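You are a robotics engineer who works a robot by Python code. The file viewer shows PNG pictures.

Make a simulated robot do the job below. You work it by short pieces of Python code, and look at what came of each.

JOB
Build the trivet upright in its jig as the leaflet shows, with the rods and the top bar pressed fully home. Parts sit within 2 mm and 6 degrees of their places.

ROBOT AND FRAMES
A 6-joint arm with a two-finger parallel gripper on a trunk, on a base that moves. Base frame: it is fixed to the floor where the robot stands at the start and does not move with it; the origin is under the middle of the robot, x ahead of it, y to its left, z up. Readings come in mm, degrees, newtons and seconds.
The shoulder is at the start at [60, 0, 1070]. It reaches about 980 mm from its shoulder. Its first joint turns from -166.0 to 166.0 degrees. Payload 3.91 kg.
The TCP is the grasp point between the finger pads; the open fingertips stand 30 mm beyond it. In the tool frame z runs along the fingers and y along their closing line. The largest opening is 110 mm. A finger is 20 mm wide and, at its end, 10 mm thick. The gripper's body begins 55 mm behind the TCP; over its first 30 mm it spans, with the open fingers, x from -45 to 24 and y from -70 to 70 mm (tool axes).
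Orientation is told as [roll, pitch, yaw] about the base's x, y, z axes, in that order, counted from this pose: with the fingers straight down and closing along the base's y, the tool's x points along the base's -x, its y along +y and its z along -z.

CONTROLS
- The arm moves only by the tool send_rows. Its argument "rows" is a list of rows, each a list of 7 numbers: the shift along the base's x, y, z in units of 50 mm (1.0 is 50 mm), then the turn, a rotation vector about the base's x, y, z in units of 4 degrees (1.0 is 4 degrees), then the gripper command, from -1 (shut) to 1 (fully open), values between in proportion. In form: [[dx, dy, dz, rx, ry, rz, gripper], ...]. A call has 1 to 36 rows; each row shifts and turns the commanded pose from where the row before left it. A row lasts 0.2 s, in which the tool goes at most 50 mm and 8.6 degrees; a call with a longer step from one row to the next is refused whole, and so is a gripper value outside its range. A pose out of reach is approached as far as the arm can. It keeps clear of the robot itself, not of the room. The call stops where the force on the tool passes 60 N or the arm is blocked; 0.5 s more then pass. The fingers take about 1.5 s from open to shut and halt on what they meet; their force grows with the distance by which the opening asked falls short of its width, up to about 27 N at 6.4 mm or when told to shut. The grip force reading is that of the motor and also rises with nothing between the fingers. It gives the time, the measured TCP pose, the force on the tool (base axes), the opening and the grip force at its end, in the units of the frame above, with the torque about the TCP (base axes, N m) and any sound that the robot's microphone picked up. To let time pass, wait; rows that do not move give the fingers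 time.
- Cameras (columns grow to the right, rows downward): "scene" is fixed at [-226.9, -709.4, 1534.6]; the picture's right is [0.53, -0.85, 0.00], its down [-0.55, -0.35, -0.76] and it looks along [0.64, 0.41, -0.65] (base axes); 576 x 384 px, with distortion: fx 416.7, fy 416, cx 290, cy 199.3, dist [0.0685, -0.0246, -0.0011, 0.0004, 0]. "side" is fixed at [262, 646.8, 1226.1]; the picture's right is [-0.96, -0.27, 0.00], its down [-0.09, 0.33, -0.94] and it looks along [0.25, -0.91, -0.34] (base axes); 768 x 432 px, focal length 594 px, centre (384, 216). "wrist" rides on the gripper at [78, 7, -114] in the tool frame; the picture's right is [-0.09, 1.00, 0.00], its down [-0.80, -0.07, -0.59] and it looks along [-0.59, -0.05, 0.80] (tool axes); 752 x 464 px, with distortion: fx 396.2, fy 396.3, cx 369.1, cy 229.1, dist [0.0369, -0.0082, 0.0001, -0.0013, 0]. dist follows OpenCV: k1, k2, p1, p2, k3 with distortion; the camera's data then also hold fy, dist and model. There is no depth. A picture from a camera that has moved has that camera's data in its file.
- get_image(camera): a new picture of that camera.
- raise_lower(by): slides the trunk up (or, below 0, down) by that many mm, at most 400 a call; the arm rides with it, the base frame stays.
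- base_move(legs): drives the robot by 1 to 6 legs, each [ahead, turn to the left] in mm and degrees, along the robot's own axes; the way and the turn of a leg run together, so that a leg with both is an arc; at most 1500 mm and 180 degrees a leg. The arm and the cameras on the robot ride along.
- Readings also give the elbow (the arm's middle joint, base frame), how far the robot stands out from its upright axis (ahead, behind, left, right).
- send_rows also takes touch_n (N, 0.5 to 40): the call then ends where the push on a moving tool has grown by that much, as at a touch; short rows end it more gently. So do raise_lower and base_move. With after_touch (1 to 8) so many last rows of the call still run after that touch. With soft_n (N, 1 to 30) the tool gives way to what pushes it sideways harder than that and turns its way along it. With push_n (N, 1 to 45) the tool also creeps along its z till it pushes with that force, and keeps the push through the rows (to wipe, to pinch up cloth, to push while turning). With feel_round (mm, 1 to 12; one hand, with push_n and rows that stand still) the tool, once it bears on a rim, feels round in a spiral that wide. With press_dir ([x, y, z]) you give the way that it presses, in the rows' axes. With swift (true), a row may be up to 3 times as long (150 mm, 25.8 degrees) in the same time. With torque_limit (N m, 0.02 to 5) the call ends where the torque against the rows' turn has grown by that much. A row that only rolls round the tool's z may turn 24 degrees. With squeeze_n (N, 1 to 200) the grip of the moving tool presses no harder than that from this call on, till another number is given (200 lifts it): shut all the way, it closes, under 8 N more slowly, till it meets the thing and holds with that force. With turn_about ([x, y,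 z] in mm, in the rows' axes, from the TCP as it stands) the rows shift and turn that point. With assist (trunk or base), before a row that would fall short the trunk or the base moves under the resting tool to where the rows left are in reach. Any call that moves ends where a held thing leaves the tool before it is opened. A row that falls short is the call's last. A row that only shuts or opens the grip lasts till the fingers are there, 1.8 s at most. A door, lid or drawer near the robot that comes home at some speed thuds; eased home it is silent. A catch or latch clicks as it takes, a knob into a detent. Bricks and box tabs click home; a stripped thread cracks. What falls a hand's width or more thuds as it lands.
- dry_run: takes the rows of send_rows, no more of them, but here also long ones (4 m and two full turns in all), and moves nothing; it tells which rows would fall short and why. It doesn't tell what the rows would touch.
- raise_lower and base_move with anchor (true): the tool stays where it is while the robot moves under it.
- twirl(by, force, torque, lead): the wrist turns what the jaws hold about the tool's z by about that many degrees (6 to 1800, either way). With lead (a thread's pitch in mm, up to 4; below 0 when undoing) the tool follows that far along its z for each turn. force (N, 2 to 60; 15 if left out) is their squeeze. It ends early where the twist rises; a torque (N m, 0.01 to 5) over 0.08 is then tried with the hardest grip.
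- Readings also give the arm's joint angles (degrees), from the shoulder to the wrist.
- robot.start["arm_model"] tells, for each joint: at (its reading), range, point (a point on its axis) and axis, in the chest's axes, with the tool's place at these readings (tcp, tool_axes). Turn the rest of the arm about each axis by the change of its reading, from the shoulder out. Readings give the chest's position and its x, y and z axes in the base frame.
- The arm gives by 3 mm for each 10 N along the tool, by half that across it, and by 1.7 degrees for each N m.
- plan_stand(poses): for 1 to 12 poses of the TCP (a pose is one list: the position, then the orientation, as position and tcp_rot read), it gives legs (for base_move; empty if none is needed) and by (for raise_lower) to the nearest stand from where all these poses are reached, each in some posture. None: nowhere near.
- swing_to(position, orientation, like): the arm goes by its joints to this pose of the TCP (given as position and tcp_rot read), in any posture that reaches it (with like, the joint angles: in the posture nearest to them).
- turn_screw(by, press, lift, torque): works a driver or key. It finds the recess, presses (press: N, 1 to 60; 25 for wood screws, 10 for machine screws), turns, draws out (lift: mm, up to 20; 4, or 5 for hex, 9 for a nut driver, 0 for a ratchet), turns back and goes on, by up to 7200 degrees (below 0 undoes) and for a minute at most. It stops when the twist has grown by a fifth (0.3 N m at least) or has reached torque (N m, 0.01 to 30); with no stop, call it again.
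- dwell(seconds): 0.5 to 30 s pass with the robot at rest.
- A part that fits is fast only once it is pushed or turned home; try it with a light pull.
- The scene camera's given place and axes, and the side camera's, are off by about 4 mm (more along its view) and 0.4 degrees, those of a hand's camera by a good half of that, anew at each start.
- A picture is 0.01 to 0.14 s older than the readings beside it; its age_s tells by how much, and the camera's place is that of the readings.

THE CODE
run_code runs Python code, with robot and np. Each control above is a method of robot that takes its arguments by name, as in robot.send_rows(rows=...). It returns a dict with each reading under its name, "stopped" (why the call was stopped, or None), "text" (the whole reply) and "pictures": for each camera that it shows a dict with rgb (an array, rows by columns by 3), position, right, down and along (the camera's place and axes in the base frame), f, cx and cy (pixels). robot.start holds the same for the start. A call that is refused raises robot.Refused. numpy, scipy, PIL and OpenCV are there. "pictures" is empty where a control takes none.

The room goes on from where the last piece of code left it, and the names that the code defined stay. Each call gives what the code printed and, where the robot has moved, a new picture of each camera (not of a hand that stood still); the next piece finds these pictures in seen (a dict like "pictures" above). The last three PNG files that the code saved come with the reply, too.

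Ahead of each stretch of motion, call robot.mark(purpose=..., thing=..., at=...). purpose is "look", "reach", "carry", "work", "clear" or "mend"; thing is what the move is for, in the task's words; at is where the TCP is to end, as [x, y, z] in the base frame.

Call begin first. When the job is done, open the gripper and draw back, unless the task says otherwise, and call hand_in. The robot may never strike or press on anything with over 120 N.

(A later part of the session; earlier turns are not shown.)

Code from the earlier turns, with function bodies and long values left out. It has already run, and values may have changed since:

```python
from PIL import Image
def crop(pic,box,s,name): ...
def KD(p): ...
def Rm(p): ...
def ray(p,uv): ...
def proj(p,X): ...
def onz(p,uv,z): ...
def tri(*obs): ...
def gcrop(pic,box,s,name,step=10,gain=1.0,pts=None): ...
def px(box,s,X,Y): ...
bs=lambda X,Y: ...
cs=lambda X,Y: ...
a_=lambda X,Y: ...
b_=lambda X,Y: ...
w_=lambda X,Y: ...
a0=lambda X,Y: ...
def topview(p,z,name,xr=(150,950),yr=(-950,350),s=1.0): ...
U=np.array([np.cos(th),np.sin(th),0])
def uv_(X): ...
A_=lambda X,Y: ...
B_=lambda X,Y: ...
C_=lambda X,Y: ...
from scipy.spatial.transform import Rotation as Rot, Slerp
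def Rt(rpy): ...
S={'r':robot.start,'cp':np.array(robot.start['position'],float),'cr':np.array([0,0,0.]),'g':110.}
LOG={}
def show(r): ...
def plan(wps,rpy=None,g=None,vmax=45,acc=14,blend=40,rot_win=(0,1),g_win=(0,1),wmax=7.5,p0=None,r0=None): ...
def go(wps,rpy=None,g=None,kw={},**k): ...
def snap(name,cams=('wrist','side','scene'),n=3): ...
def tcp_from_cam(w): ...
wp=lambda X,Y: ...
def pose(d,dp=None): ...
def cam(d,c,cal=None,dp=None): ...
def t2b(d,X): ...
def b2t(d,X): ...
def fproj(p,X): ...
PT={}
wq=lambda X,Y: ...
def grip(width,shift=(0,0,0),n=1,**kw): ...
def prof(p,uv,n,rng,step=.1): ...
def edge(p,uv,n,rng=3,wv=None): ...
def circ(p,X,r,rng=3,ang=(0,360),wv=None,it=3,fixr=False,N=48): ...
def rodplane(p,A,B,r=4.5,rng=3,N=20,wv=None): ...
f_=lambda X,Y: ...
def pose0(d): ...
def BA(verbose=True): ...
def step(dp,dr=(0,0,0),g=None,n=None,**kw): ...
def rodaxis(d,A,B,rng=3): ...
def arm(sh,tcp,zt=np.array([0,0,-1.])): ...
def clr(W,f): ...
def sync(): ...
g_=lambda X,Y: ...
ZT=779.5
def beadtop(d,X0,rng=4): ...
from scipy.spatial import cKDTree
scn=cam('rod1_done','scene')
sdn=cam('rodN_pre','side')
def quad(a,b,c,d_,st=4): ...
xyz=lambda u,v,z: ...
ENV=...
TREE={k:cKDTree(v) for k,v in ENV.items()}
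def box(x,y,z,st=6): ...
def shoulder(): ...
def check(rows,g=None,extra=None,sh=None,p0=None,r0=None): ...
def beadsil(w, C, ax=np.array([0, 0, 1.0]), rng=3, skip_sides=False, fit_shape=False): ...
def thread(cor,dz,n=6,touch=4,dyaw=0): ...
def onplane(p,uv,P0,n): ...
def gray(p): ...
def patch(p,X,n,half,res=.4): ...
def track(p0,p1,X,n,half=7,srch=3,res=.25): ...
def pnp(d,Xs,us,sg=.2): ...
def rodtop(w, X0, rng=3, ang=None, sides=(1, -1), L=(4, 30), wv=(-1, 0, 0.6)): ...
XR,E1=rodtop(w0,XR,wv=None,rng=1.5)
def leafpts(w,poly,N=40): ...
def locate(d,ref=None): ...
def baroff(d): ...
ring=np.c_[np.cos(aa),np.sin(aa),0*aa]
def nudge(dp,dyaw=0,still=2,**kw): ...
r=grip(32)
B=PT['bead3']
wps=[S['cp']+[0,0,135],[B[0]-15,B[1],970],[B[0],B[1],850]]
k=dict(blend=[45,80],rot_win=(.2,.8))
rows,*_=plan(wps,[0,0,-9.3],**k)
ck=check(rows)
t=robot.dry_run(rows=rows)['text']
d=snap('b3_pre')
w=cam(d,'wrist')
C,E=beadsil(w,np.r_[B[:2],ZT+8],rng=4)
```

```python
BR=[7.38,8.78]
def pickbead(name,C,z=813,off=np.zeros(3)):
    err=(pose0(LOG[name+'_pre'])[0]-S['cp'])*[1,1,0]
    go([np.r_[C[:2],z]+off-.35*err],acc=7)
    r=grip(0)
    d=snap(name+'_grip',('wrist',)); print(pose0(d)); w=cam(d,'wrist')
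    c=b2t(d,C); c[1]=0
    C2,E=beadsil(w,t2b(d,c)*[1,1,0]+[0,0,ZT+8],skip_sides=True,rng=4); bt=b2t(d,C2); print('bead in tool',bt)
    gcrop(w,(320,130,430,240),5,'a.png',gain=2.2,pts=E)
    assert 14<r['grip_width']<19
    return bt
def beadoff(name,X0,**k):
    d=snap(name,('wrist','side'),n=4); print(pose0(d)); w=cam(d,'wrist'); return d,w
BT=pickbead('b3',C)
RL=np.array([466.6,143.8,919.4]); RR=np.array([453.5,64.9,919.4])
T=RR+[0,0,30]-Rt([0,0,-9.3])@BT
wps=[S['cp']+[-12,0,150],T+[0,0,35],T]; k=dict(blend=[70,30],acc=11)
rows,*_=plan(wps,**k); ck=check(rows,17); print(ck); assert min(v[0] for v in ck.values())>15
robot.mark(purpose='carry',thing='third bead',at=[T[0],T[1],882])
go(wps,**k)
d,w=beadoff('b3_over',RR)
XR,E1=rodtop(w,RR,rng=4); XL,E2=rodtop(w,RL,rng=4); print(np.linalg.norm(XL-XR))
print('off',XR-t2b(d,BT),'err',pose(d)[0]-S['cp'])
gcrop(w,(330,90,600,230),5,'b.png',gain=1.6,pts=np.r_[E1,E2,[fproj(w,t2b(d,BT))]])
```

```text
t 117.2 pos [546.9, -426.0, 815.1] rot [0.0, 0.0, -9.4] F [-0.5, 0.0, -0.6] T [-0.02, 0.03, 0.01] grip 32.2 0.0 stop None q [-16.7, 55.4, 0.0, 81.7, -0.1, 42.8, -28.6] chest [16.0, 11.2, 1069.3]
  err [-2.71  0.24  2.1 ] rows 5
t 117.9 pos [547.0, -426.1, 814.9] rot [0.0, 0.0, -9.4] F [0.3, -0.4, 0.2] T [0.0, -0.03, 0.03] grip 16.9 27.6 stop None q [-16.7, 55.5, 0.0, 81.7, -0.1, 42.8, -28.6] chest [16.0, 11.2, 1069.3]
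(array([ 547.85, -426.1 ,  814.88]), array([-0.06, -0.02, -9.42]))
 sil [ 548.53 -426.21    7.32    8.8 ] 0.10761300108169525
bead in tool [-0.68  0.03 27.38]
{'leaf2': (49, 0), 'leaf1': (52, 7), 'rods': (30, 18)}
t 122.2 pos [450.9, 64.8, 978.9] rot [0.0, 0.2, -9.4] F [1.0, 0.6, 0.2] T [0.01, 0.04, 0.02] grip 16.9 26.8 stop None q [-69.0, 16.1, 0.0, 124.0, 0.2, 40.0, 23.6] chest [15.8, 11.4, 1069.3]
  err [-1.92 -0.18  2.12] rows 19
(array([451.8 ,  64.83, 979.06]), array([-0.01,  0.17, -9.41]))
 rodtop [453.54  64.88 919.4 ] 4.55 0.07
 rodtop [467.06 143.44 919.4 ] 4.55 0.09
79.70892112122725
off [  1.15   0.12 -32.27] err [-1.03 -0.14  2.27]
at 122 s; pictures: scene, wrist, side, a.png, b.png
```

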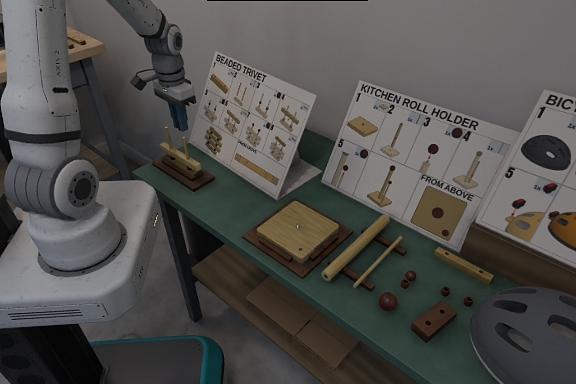

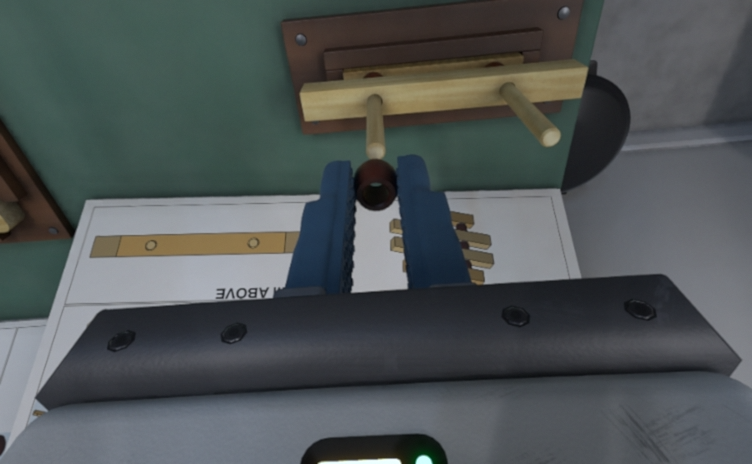

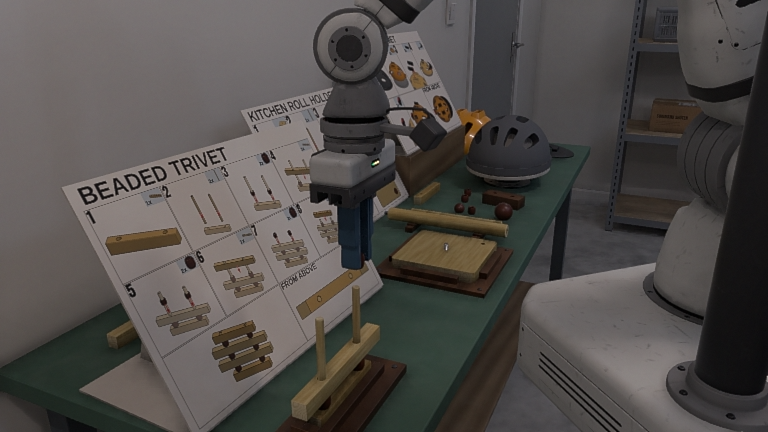

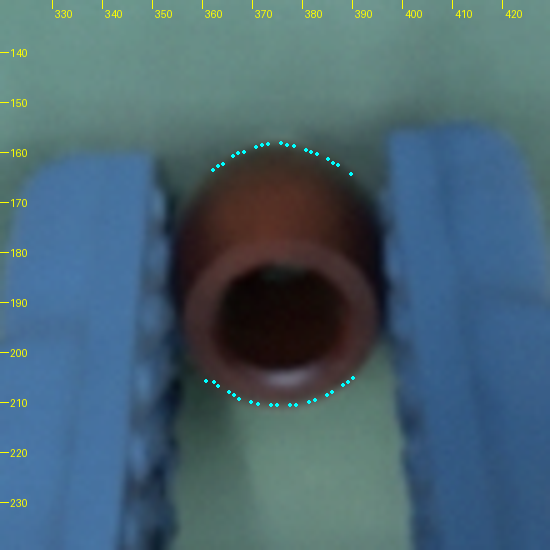

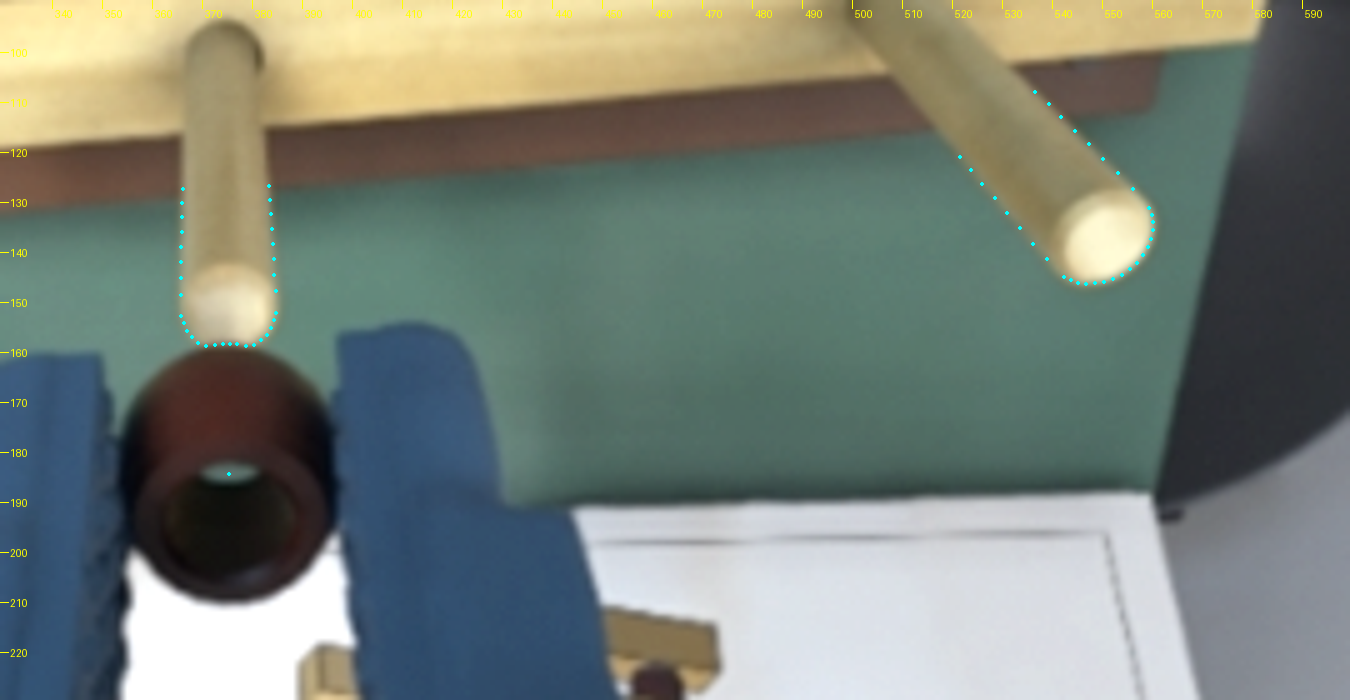

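```python
def lower(dp,n=4):
    rows=[[dp[0]/50,dp[1]/50,dp[2]*.3/50,0,0,0,-1]]+[[0,0,dp[2]*f/50,0,0,0,-1] for f in (.35,.25,.1)]
    r=robot.send_rows(rows=rows); S['r']=r; S['cp']=S['cp']+dp; show(r)
lower(np.array([.9,.1,-21]))
d,w=beadoff('b3_low',RR)
XL2,E2=rodtop(w,XL,rng=4); off=XR+(XL2-XL)-t2b(d,BT); err=pose(d)[0]-S['cp']; print('off',off,'err',err)
print(rodplane(w,XR-[0,0,50],XR-[0,0,20])[:4])
if np.abs(off[:2]).max()<1.5:
    r=thread(off[:2]*.8,12,n=5)
    d=snap('b3_on',('wrist','side'),n=2); gcrop(d['wrist'],(320,110,430,230),6,'a.png',gain=2)
```

```text
t 123.3 pos [454.3, 65.4, 957.3] rot [0.0, 0.2, -9.4] F [0.1, -0.1, -0.2] T [-0.01, 0.0, 0.01] grip 16.9 26.4 stop None q [-68.9, 18.6, 0.0, 124.7, 0.2, 36.9, 23.4] chest [15.9, 11.5, 1069.3]
(array([453.64,  65.38, 957.63]), array([ 0.  ,  0.23, -9.41]))
 rodtop [466.81 144.21 919.4 ] 4.52 0.07
off [ -0.92   0.34 -10.85] err [-0.08  0.3   1.85]
(array([ 0.23,  0.97, -0.  ]), array([1.05, 1.01]), np.float64(9.143478375376851), np.float64(0.01559068890849824))
t 124.9 pos [451.8, 65.5, 946.3] rot [0.0, 0.2, -9.4] F [0.0, -0.2, 0.1] T [0.02, -0.02, 0.01] grip 16.9 27.1 stop None q [-69.0, 19.8, 0.0, 125.3, 0.2, 35.0, 23.5] chest [15.8, 11.4, 1069.3]
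at 125 s; pictures: scene, wrist, side, a.png
```

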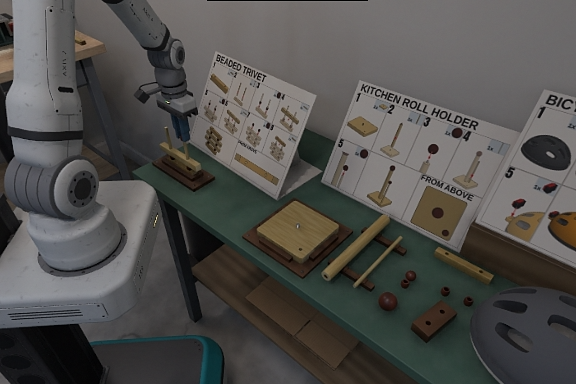

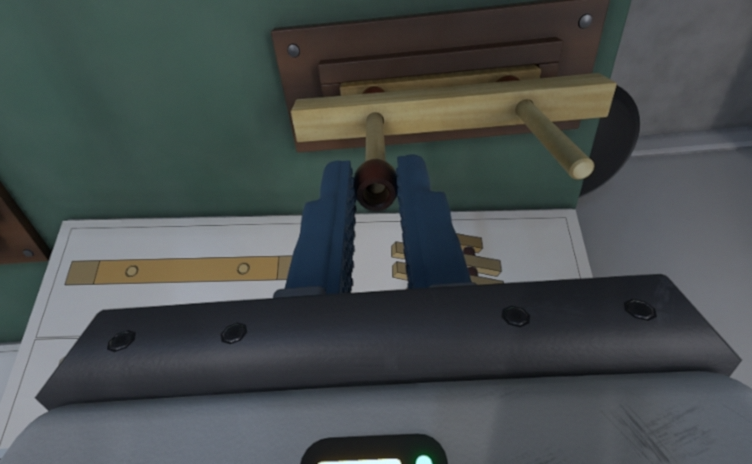

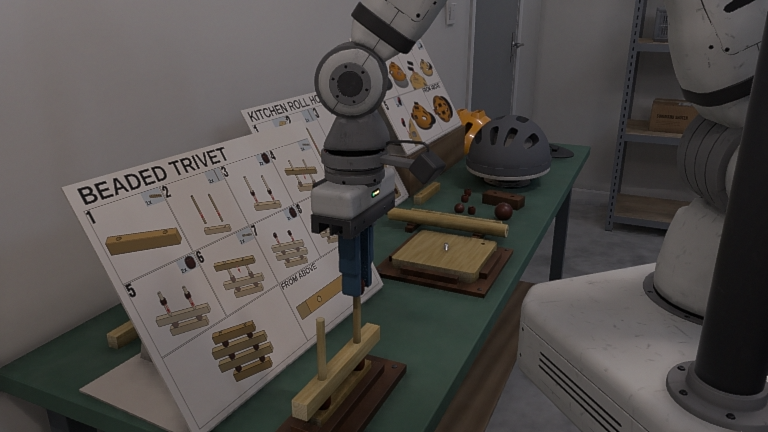

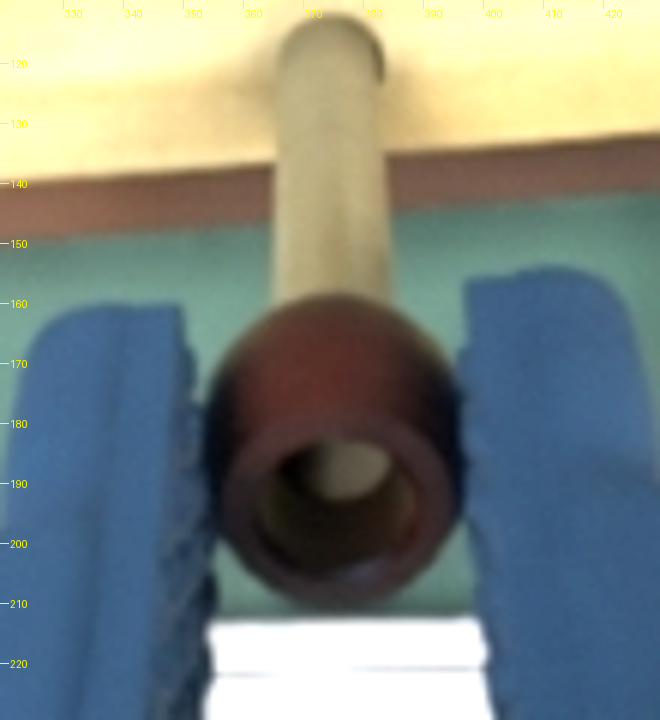

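```python
go([np.r_[S['cp'][:2]+[.4,0],883]],acc=7,vmax=14)
robot.mark(purpose='clear',thing='third bead',at=list(S['cp']+[0,0,100]))
r=grip(32)
B=PT['bead4']; wps=[S['cp']+[0,0,120],[B[0]+5,B[1],960],[B[0],B[1],850]]; k=dict(blend=[45,75],rot_win=(.2,.8))
rows,*_=plan(wps,[0,0,-9.3],**k); ck=check(rows); t=robot.dry_run(rows=rows)['text']; print(ck,t)
assert 'every' in t
robot.mark(purpose='reach',thing='fourth bead',at=[B[0],B[1],813])
go(wps,[0,0,-9.3],**k)
d=snap('b4_pre'); print(pose0(d)); w=cam(d,'wrist')
C,E=beadsil(w,np.r_[B[:2],ZT+8],rng=4)
gcrop(w,(310,90,440,220),5,'a.png',gain=2,pts=E[::2])
gcrop(d['side'],(280,270,410,432),5,'b.png',gain=2)
```

```text
t 126.6 pos [451.0, 67.2, 884.9] rot [0.0, 0.2, -9.4] F [-0.4, 0.7, -0.6] T [0.03, -0.04, -0.03] grip 16.9 27.4 stop None q [-69.1, 27.7, 0.0, 126.7, 0.3, 25.8, 23.6] chest [15.9, 11.4, 1069.3]
  err [-2.39  1.85  1.9 ] rows 7
t 127.4 pos [451.2, 67.3, 884.7] rot [0.0, 0.2, -9.4] F [-0.9, 0.4, 0.7] T [0.01, -0.04, -0.02] grip 31.5 0.0 stop None q [-69.1, 27.7, 0.0, 126.7, 0.3, 25.8, 23.6] chest [15.9, 11.4, 1069.3]
{'rods': (16, 2), 'helmet': (99, 22)} every row is in reach
t 132.4 pos [402.2, -612.8, 853.7] rot [0.1, 0.3, -9.4] F [0.4, 0.7, 0.1] T [0.02, -0.02, 0.02] grip 31.5 0.1 stop None q [3.9, 57.4, 0.0, 70.0, -0.2, 52.8, -49.1] chest [16.0, 11.1, 1069.3]
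  err [-2.22 -0.68  3.7 ] rows 23
(array([ 402.65, -612.39,  854.17]), array([ 0.07,  0.21, -9.36]))
 sil [ 404.53 -611.78    7.57    8.79] 0.21270495236815917
at 132 s; pictures: scene, wrist, side, a.png, b.png
```

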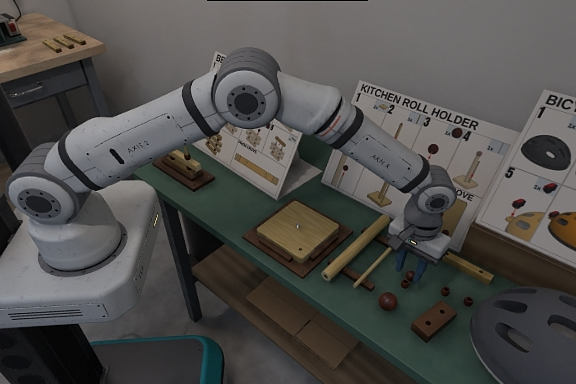

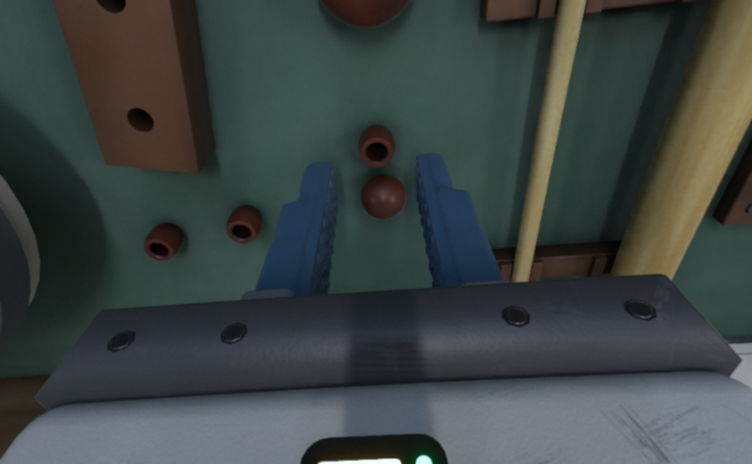

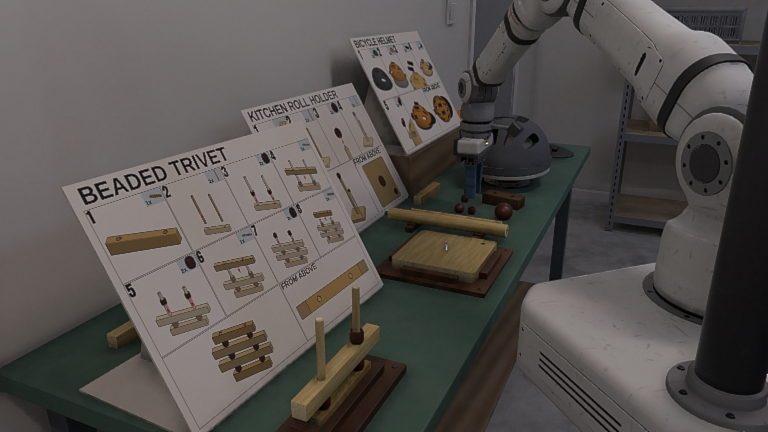

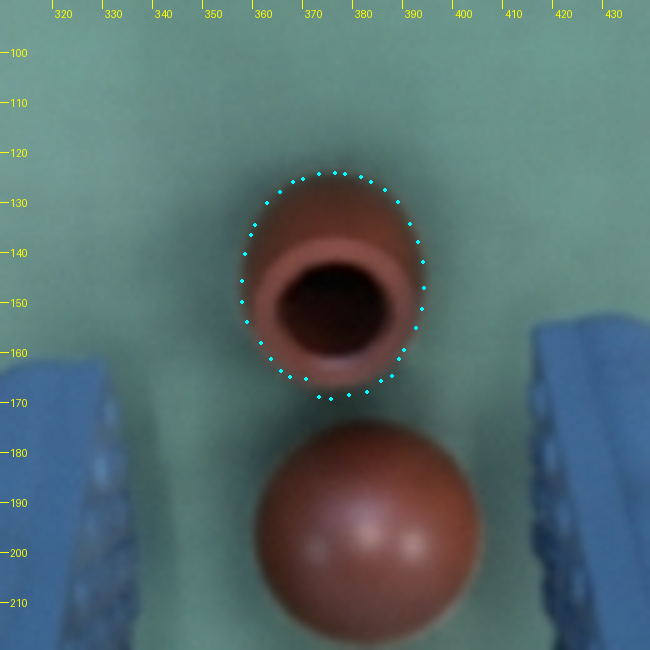

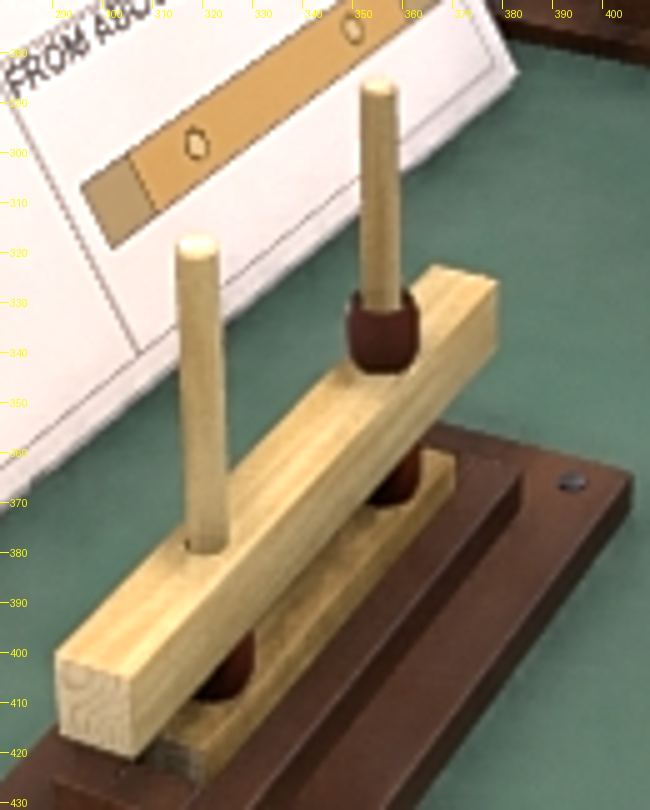

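```python
for n in ('bead5','bead6'):
    PT[n]=beadsil(w,np.r_[PT[n][:2],ZT+8],rng=4)[0]
def syncd(d): p,r=pose0(d); S['cp']=p.copy(); S['cr']=r.copy()
def pickbead(name,C,rpy,z=813,off=np.zeros(3)):
    syncd(LOG[name+'_pre'])
    go([np.r_[C[:2],z]+off],rpy,acc=7)
    r=grip(0)
    d=snap(name+'_grip',('wrist',)); print(pose0(d)); w=cam(d,'wrist'); syncd(d)
    c=b2t(d,C); c[1]=0
    C2,E=beadsil(w,t2b(d,c)*[1,1,0]+[0,0,ZT+8],skip_sides=True,rng=4); bt=b2t(d,C2); print('bead in tool',bt)
    gcrop(w,(320,130,430,240),5,'a.png',gain=2.2,pts=E)
    assert 14<r['grip_width']<19
    return bt
BT=pickbead('b4',np.array([404.2,-611.8,ZT+8]),[0,0,-9.3],off=-1.5*U)
RL=np.array([466.3,144.5,919.4]); RR=np.array([453.0,65.7,919.4])
T=RL+[0,0,32]-Rt([0,0,-9.3])@BT
wps=[S['cp']+[0,0,150],T+[0,0,35],T]; k=dict(blend=[80,30],acc=11)
rows,*_=plan(wps,**k); ck=check(rows,17); print(ck); assert min(v[0] for v in ck.values())>15
robot.mark(purpose='carry',thing='fourth bead',at=[T[0],T[1],882])
go(wps,[0,0,-9.3],**k)
d,w=beadoff('b4_over',RR); syncd(d)
XR,E1=rodtop(w,RR,rng=4); XL,E2=rodtop(w,RL,rng=4); print(np.linalg.norm(XL-XR))
print('off',XL-t2b(d,BT))
C2,E=beadsil(w,t2b(d,BT),skip_sides=True,rng=3); print(b2t(d,C2))
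gcrop(w,(170,90,440,230),5,'b.png',gain=1.6,pts=np.r_[E1,E2,E,[fproj(w,t2b(d,BT))]])
```

```text
sil [ 431.08 -692.43    7.4     8.88] 0.08772592220367378
 sil [ 430.94 -740.6     7.38    8.78] 0.09371659782330821
t 133.8 pos [403.0, -611.0, 811.3] rot [0.1, 0.2, -9.4] F [-0.3, 0.2, 0.5] T [0.01, 0.02, 0.01] grip 31.5 0.0 stop None q [3.8, 61.2, 0.0, 69.6, -0.2, 49.4, -49.0] chest [16.0, 11.3, 1069.3]
  err [ 0.28  0.56 -1.7 ] rows 5
t 134.6 pos [402.4, -611.2, 811.8] rot [-0.4, -0.1, -9.4] F [0.6, -1.0, -0.5] T [0.0, 0.02, 0.01] grip 16.6 27.1 stop None q [3.8, 60.9, 0.0, 70.1, -0.2, 48.7, -48.9] chest [16.0, 11.2, 1069.3]
(array([ 403.2 , -611.54,  812.64]), array([-0.41, -0.13, -9.35]))
 sil [ 402.49 -611.41    5.63    8.27] 0.11523021789452736
bead in tool [ 0.78  0.19 25.13]
{'helmet': (88, 0), 'rods': (30, 24)}
t 140.1 pos [466.7, 144.5, 977.4] rot [0.3, -0.1, -9.4] F [0.0, 0.0, -0.1] T [-0.01, -0.01, 0.0] grip 16.6 27.0 stop None q [-78.2, 20.6, 0.0, 117.2, 0.4, 42.1, 32.7] chest [15.7, 11.4, 1069.3]
  err [-0.34  0.31  0.87] rows 25
(array([466.96, 144.71, 977.99]), array([ 0.28, -0.09, -9.41]))
 rodtop [454.2   66.16 919.4 ] 4.53 0.06
 rodtop [467.41 144.95 919.4 ] 4.57 0.11
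79.8906843594103
off [  1.14  -0.19 -33.45]
 sil [467.74 144.74   7.31   8.8 ] 0.06367380872966714
[-0.73  0.03 25.14]
at 140 s; pictures: scene, wrist, side, a.png, b.png
```

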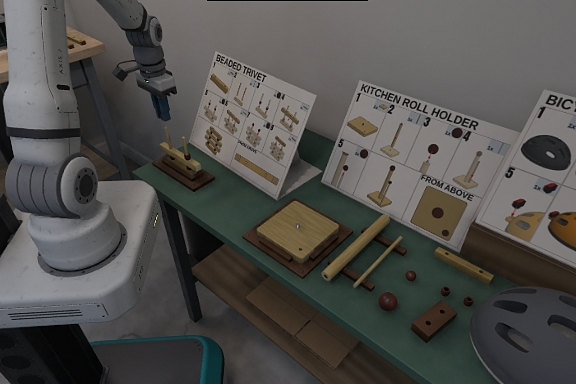

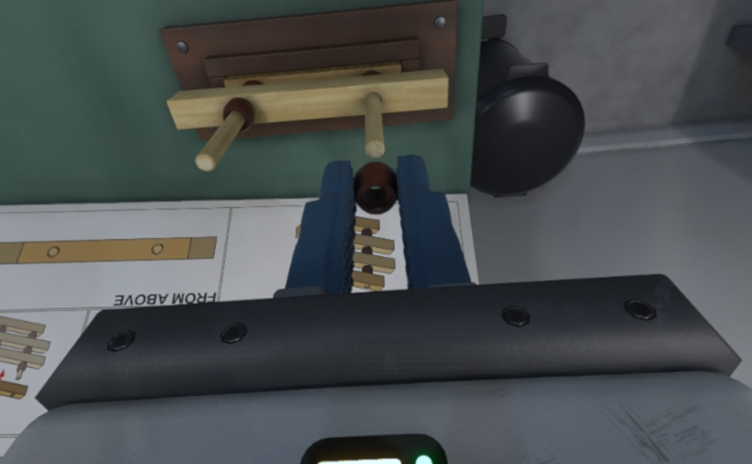

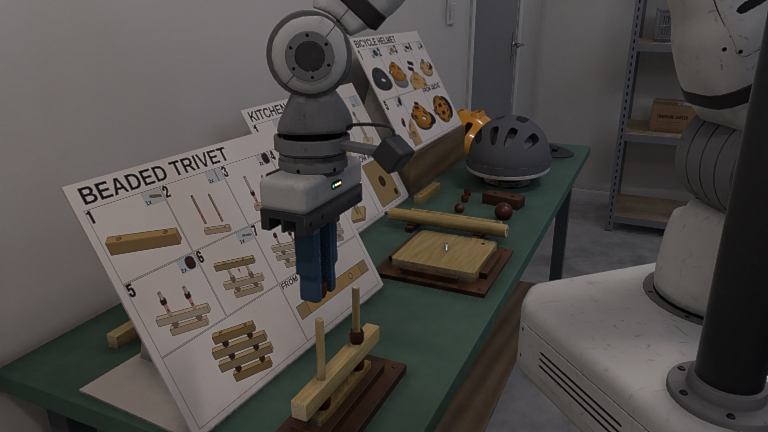

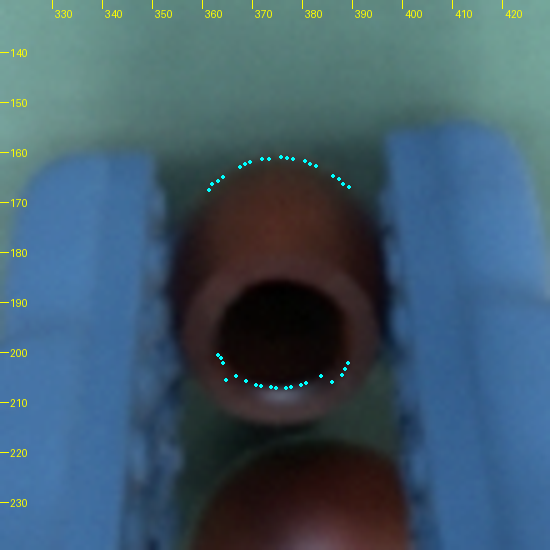

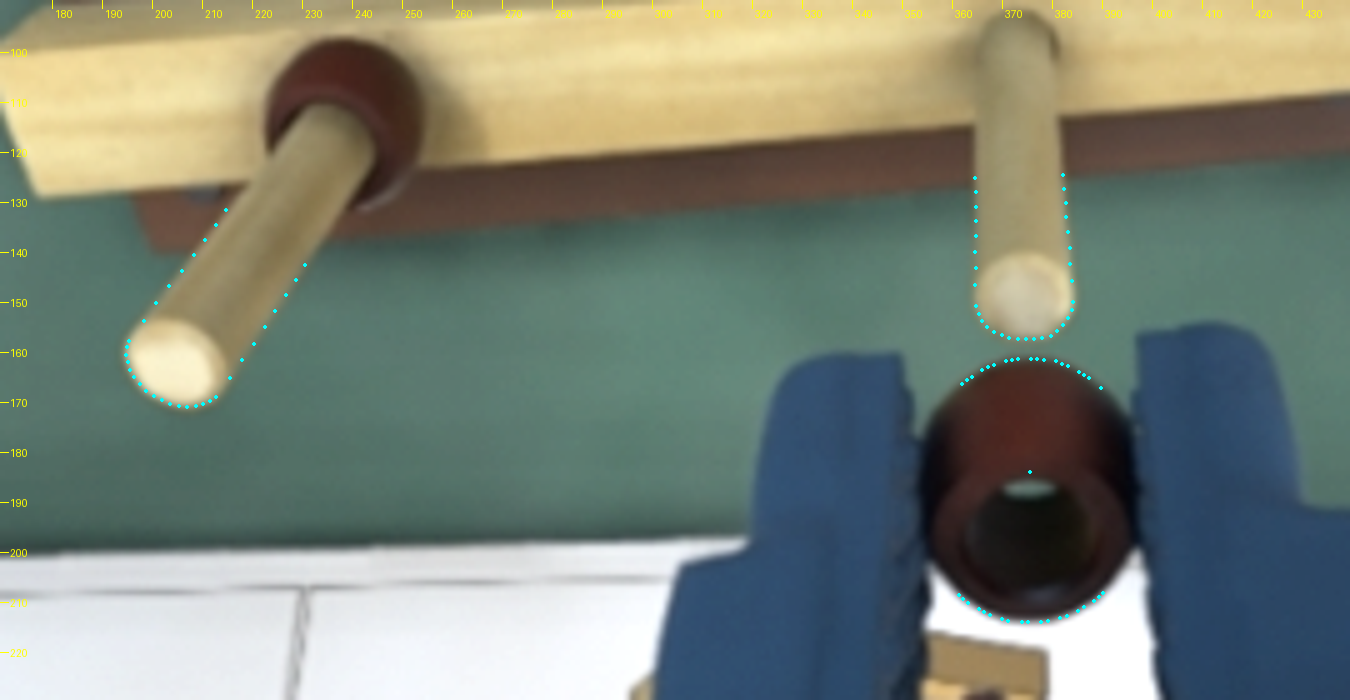

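```python
BT=b2t(d,C2); off=XL-C2
lower(np.array([off[0],off[1],-22]))
d,w=beadoff('b4_low',RR)
XR2,E2=rodtop(w,XR,rng=4); off=XL+(XR2-XR)-t2b(d,BT); print('off',off)
c=t2b(d,BT); rp_=rodplane(w,np.r_[c[:2],870],np.r_[c[:2],898]); print(rp_[:4])
off=off+rp_[0]*(rp_[1][1]-off@rp_[0]); print(off)
if np.abs(off[:2]).max()<1.8:
    r=thread(off[:2]*.8,12,n=5)
    d=snap('b4_on',('wrist','side'),n=2); gcrop(d['wrist'],(320,110,430,230),6,'a.png',gain=2); print(pose0(d))
```

```text
t 141.3 pos [465.5, 144.8, 953.1] rot [0.2, 0.0, -9.4] F [-0.1, 0.4, 1.2] T [0.02, -0.01, -0.02] grip 16.6 27.1 stop None q [-78.2, 23.1, 0.0, 118.1, 0.4, 38.7, 32.7] chest [15.8, 11.5, 1069.3]
(array([465.68, 144.63, 953.26]), array([ 0.21,  0.02, -9.42]))
 rodtop [452.47  66.28 919.4 ] 4.52 0.06
off [-0.73  0.43 -8.72]
(array([ 0.21,  0.98, -0.  ]), array([0.07, 0.1 ]), np.float64(9.277113112204809), np.float64(0.023402420083051566))
[-0.77  0.27 -8.72]
t 142.6 pos [463.9, 144.6, 942.4] rot [0.3, -0.1, -9.4] F [-0.6, -0.3, -0.5] T [-0.03, 0.01, 0.01] grip 16.6 27.1 stop None q [-78.3, 24.1, 0.0, 118.8, 0.4, 36.9, 32.7] chest [15.8, 11.5, 1069.3]
(array([465.15, 144.77, 943.21]), array([ 0.27, -0.11, -9.39]))
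at 143 s; pictures: scene, wrist, side, a.png
```

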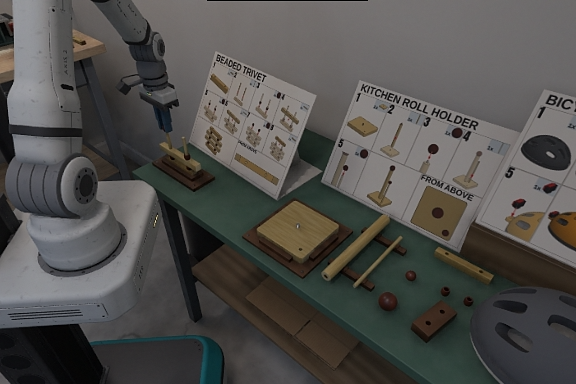

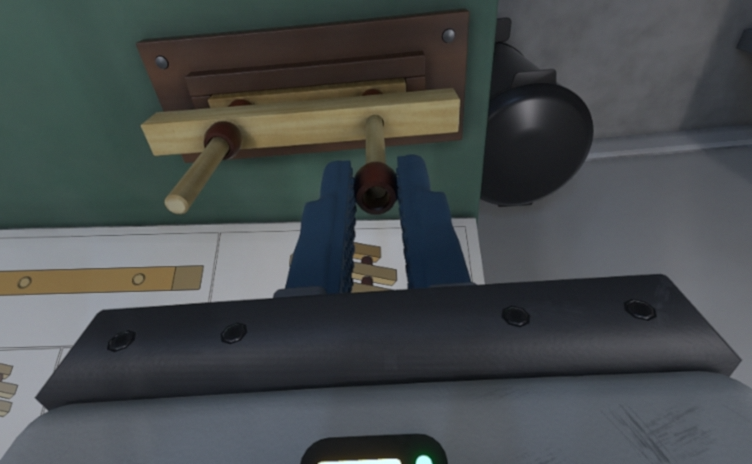

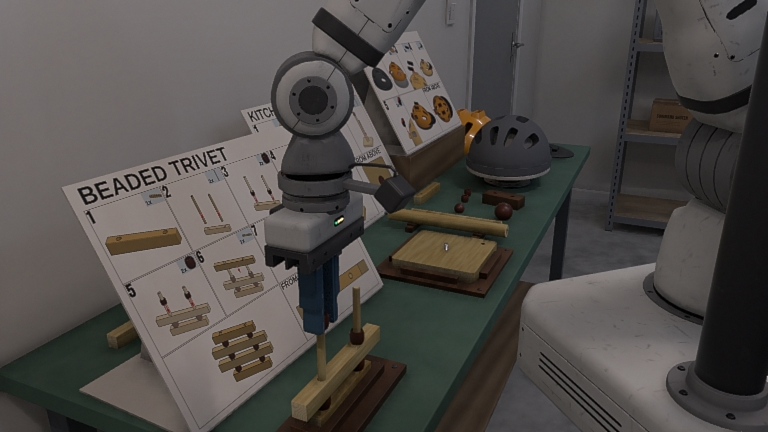

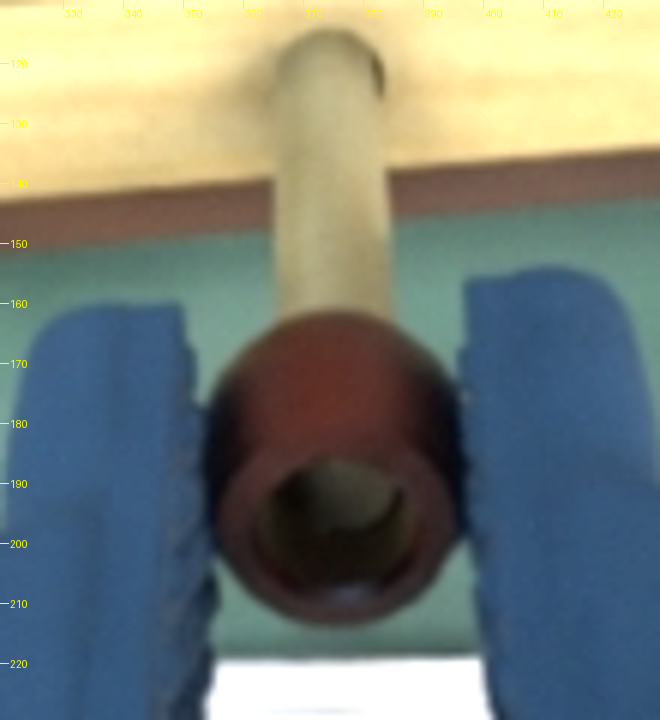

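```python
syncd(d)
go([np.r_[S['cp'][:2]+[.3,0],883]],acc=7,vmax=14)
robot.mark(purpose='clear',thing='fourth bead',at=list(S['cp']+[0,0,115]))
r=grip(44)
r=robot.raise_lower(by=114); S['r']=r; print(r['text']); sync()
d=snap('up1'); e=LOG['L1_pre']
gcrop(e['wrist'],(420,80,680,290),5,'a.png',gain=1.5); gcrop(d['scene'],(80,320,240,384),8,'b.png',gain=2.2)
```

```text
t 144.5 pos [465.2, 143.6, 880.7] rot [0.3, -0.1, -9.4] F [0.4, -0.2, -0.6] T [0.03, 0.0, -0.03] grip 16.6 26.8 stop None q [-78.2, 31.3, 0.0, 119.9, 0.4, 28.6, 32.5] chest [15.8, 11.5, 1069.3]
  err [-0.25 -1.17 -2.3 ] rows 7
t 145.5 pos [465.2, 143.6, 880.7] rot [0.3, -0.1, -9.4] F [0.0, -0.5, -0.2] T [-0.01, 0.02, 0.0] grip 43.8 0.1 stop None q [-78.2, 31.3, 0.0, 119.9, 0.5, 28.6, 32.5] chest [15.9, 11.5, 1069.3]
t: 147.5
position: [464.8, 143.6, 995.0]
tcp_rot: [0.3, -0.1, -9.4]
contact_force: [-0.3, 0.1, 0.1]
torque: [-0.03, -0.02, -0.01]
grip_width: 43.8
grip_force: 0.0
joint angles: [-78.2, 31.3, 0.0, 120.0, 0.5, 28.5, 32.5]
elbow: [270.0, 58.4, 1507.3]
trunk travel left (down, up): [-609.0, 1.0]
robot x, y, heading: [15.2, 11.3, -54.7]
stands out: [260.0, 260.0, 498.0, 263.0]
chest position: [17.0, 12.4, 1183.6]
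chest axes: [[0.5775, -0.8164, 0.0001], [0.8164, 0.5775, 0.0001], [-0.0001, 0.0, 1.0]]
at 148 s; pictures: scene, wrist, side, a.png, b.png
```

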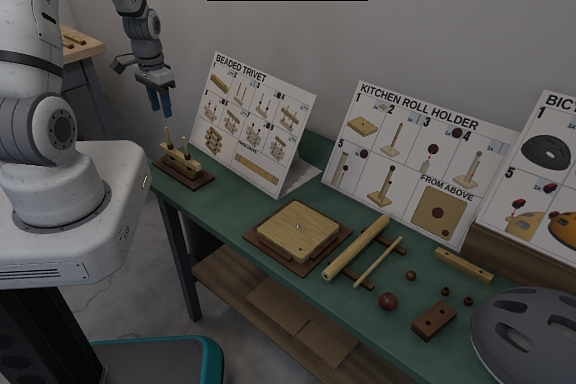

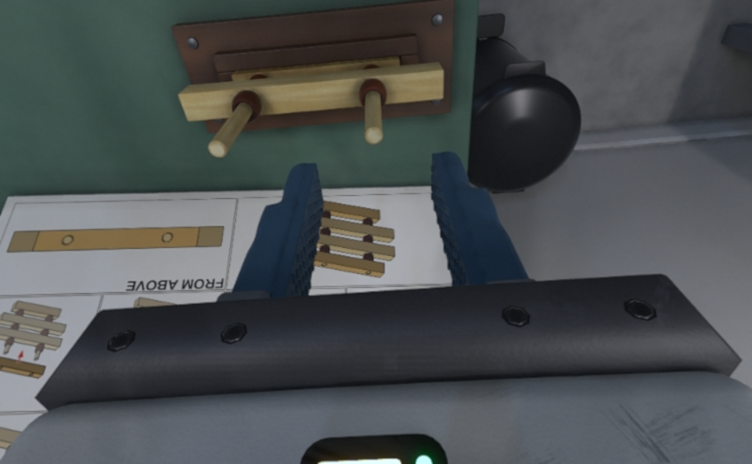

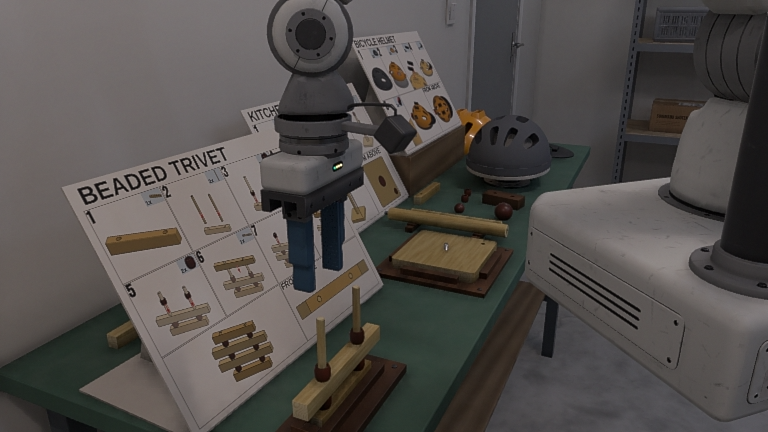

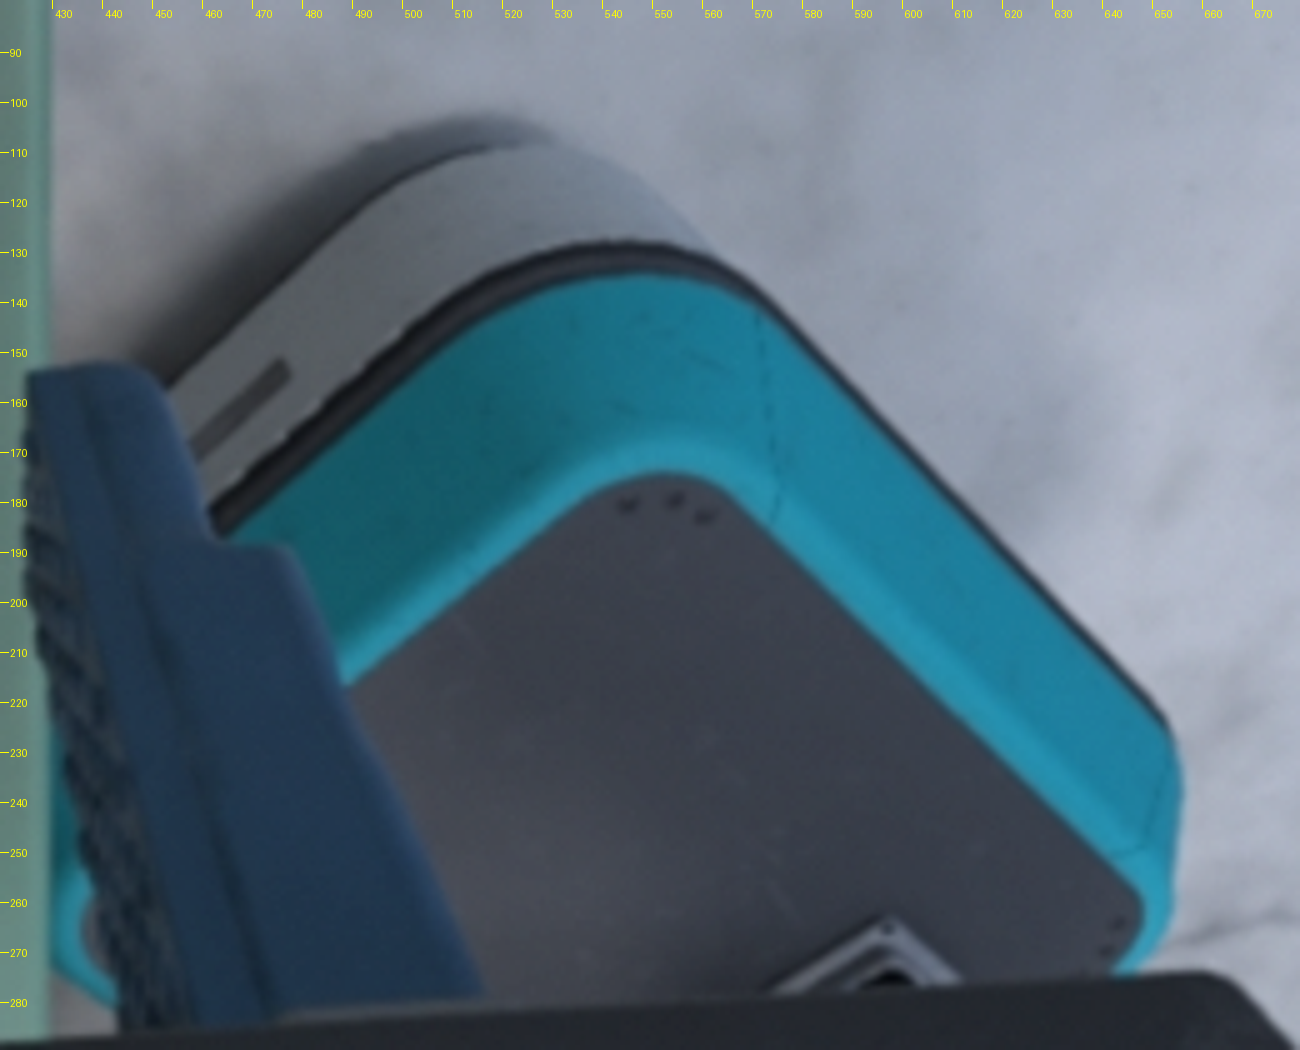

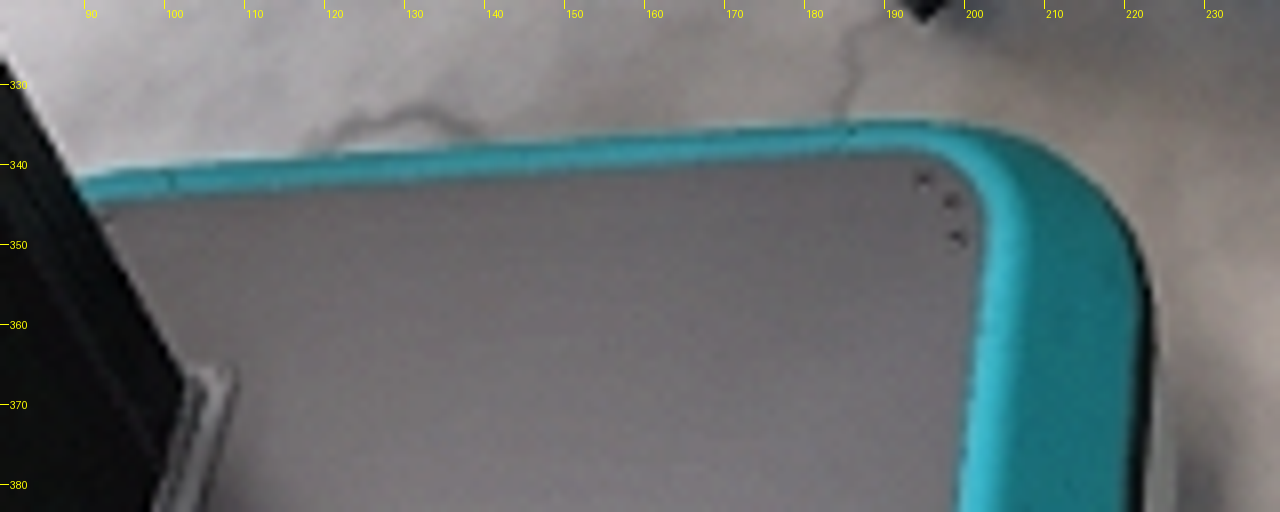

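```python
def inbase(p,x,y,h):
    Rz=Rot.from_euler('z',h,degrees=True).as_matrix(); q=dict(p); q['position']=(p['position']-[x,y,0])@Rz
    for k in ('right','down','along'): q[k]=p[k]@Rz
    return q
s1=inbase(scn,0,0,0); s2=inbase(scn,15.9,11.4,-54.72); w2=inbase(cam('L1_pre','wrist'),15.9,11.4,-54.72)
print(tri((s1,A_(373,450)),(s2,px((80,320),8,951,202))))
print(tri((s1,A_(668,665)),(w2,px((420,80),5,675,500))))
for z in (100,120,140):
    print(z,[onz(w2,px((420,80),5,*q),z)[:2].round() for q in [(215,508),(450,295),(540,250),(630,240),(720,255),(790,315),(1150,695)]],[onz(s2,px((80,320),8,*q),z)[:2].round() for q in [(1100,180),(1140,240),(1157,330),(1143,500)]])
```

```text
(array([185.23, 144.28, 268.77]), [array([-0.1, -0.1]), array([0. , 0.1])])
(array([ 173.93, -154.44,  268.8 ]), [array([-0.2, -0.1]), array([ 0.2, -0.3])])
100 [array([215.,  10.]), array([ 217., -136.]), array([ 203., -176.]), array([ 176., -205.]), array([ 139., -227.]), array([  89., -231.]), array([-243., -231.])] [array([219., 253.]), array([240., 221.]), array([250., 177.]), array([250.,  99.])]
120 [array([226.,   5.]), array([ 228., -137.]), array([ 215., -176.]), array([ 188., -205.]), array([ 152., -226.]), array([ 103., -230.]), array([-222., -230.])] [array([222., 241.]), array([242., 209.]), array([253., 166.]), array([252.,  89.])]
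140 [array([238.,  -0.]), array([ 239., -139.]), array([ 226., -177.]), array([ 200., -205.]), array([ 165., -226.]), array([ 117., -230.]), array([-200., -230.])] [array([225., 229.]), array([245., 198.]), array([256., 155.]), array([255.,  79.])]
at 148 s; pictures: none, as the robot has not moved
```

```python
robot.mark(purpose='reach',thing='second long bar',at=[792,-15,817])
r=robot.base_move(legs=[[50,0],[66,45.4]],anchor=True); S['r']=r; print(r['text']); sync()
print(uv_(shoulder()))
d=snap('stand2'); w=cam(d,'wrist')
XR,E1=rodtop(w,RR,rng=5); XL,E2=rodtop(w,RL,rng=5)
for n,uv,z in [('bot L',px((90,300),12,228,558),ZT),('bot R',px((90,300),12,336,590),ZT),('top L',px((90,300),12,200,410),ZT+20),('top R',px((90,300),12,320,447),ZT+20),('far topL',px((90,300),12,480,240),ZT+20),('far topR',px((90,300),12,525,322),ZT+20),('far botR',px((90,300),12,590,440),ZT)]:
    print(n,uv_(onz(sdn,uv,z)))
print('foot',uv_(onz(sdn,a0(118,1043),ZT+1)),uv_(onz(scn,bs(1095,788),ZT+1)),'wedge',uv_(onz(sdn,px((90,300),12,603,690),ZT+2)),uv_(onz(sdn,px((90,300),12,750,755),ZT+2)))
```

```text
t: 155.9
position: [461.4, 148.0, 995.8]
tcp_rot: [0.4, -0.1, -8.5]
contact_force: [0.4, -0.6, 0.0]
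torque: [-0.01, -0.01, 0.0]
grip_width: 43.8
grip_force: 0.0
joint angles: [-45.3, 25.2, 0.0, 133.1, 0.4, 21.3, 44.2]
elbow: [321.0, 47.4, 1529.6]
trunk travel left (down, up): [-609.0, 1.0]
robot x, y, heading: [95.3, -62.3, -9.2]
stands out: [384.0, 260.0, 326.0, 263.0]
chest position: [98.2, -64.9, 1185.4]
chest axes: [[0.9868, -0.1622, -0.0002], [0.1622, 0.9868, -0.0001], [0.0002, 0.0001, 1.0]]
[ 167.4   -48.21 1185.39]
 rodtop [453.1   64.44 919.4 ] 4.49 0.14
 rodtop [465.68 142.86 919.4 ] 4.5 0.12
bot L [791.4  193.41 779.5 ]
bot R [774.85 193.12 779.5 ]
top L [790.61 194.15 799.5 ]
top R [771.93 194.23 799.5 ]
far topL [791.73 152.61 799.5 ]
far topR [772.23 164.38 799.5 ]
far botR [773.39 157.12 779.5 ]
foot [742.45 280.9  780.5 ] [ 716.84 -136.69  780.5 ] wedge [729.24 197.66 781.5 ] [705.08 200.35 781.5 ]
at 156 s; pictures: scene, wrist, side
```

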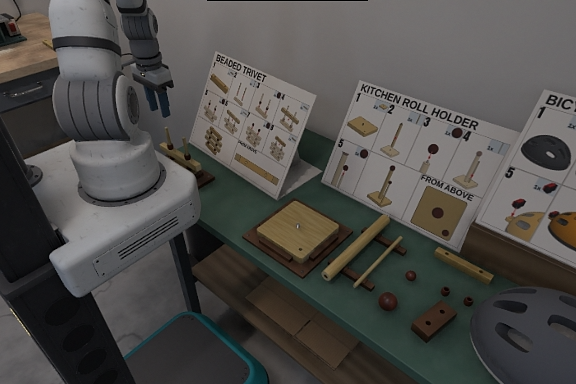

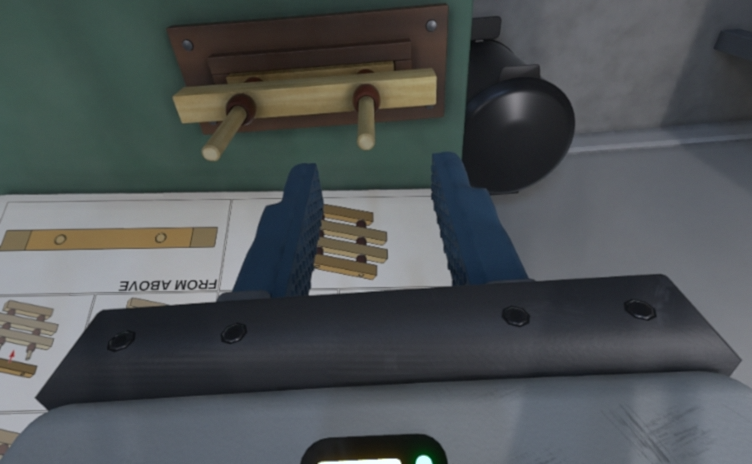

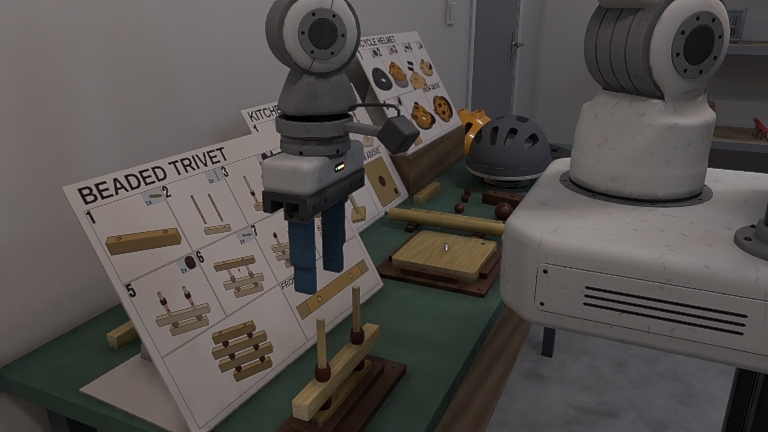

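```python
ENV['wedge']=quad(xyz(730,200,ZT),xyz(713,-60,ZT),xyz(677,-60,1040),xyz(694,200,1040)); TREE['wedge']=cKDTree(ENV['wedge'])
rp=[9,0,80.7]; Rb=Rt(rp); Tg=xyz(782,109,ZT+10)-Rb@[0,0,27]
Tm=xyz(806,109,950)
wps=[xyz(480,190,1125),xyz(812,109,1135),Tm]; k=dict(blend=[60,70],rot_win=(.05,.65),acc=10,vmax=36)
rows,*_=plan(wps,rp,**k); ck=check(rows); t=robot.dry_run(rows=rows)['text']; print(ck,t)
rows2,*_=plan([Tg],rp,p0=Tm,r0=np.array(rp,float),acc=20); print(check(rows2,p0=Tm,r0=rp),robot.dry_run(rows=rows+rows2)['text'])
assert 'every' in t and min(v[0] for v in ck.values())>25
go(wps,rp,**k)
d=snap('L2_mid'); syncd(d); w=cam(d,'wrist')
Image.fromarray(np.clip(w['rgbf']*1.5,0,255).astype(np.uint8)).resize((1504,928),Image.BICUBIC).save('a.png')
```

```text
{'rods': (53, 0), 'leaf1': (51, 11), 'wedge': (50, 23), 'wall': (44, 18)} every row is in reach
{'leaf1': (40, 5), 'wall': (48, 0), 'wedge': (13, 5)} every row is in reach
t 161.2 pos [811.8, -22.2, 950.9] rot [8.9, 0.0, 80.4] F [0.0, 0.5, 0.5] T [0.0, 0.02, 0.0] grip 43.8 0.2 stop None q [-13.2, 61.2, 0.0, 65.5, 2.3, 62.0, -77.8] chest [98.2, -65.0, 1185.4]
  err [-1.22  0.49  0.9 ] rows 24
at 161 s; pictures: scene, wrist, side, a.png
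```

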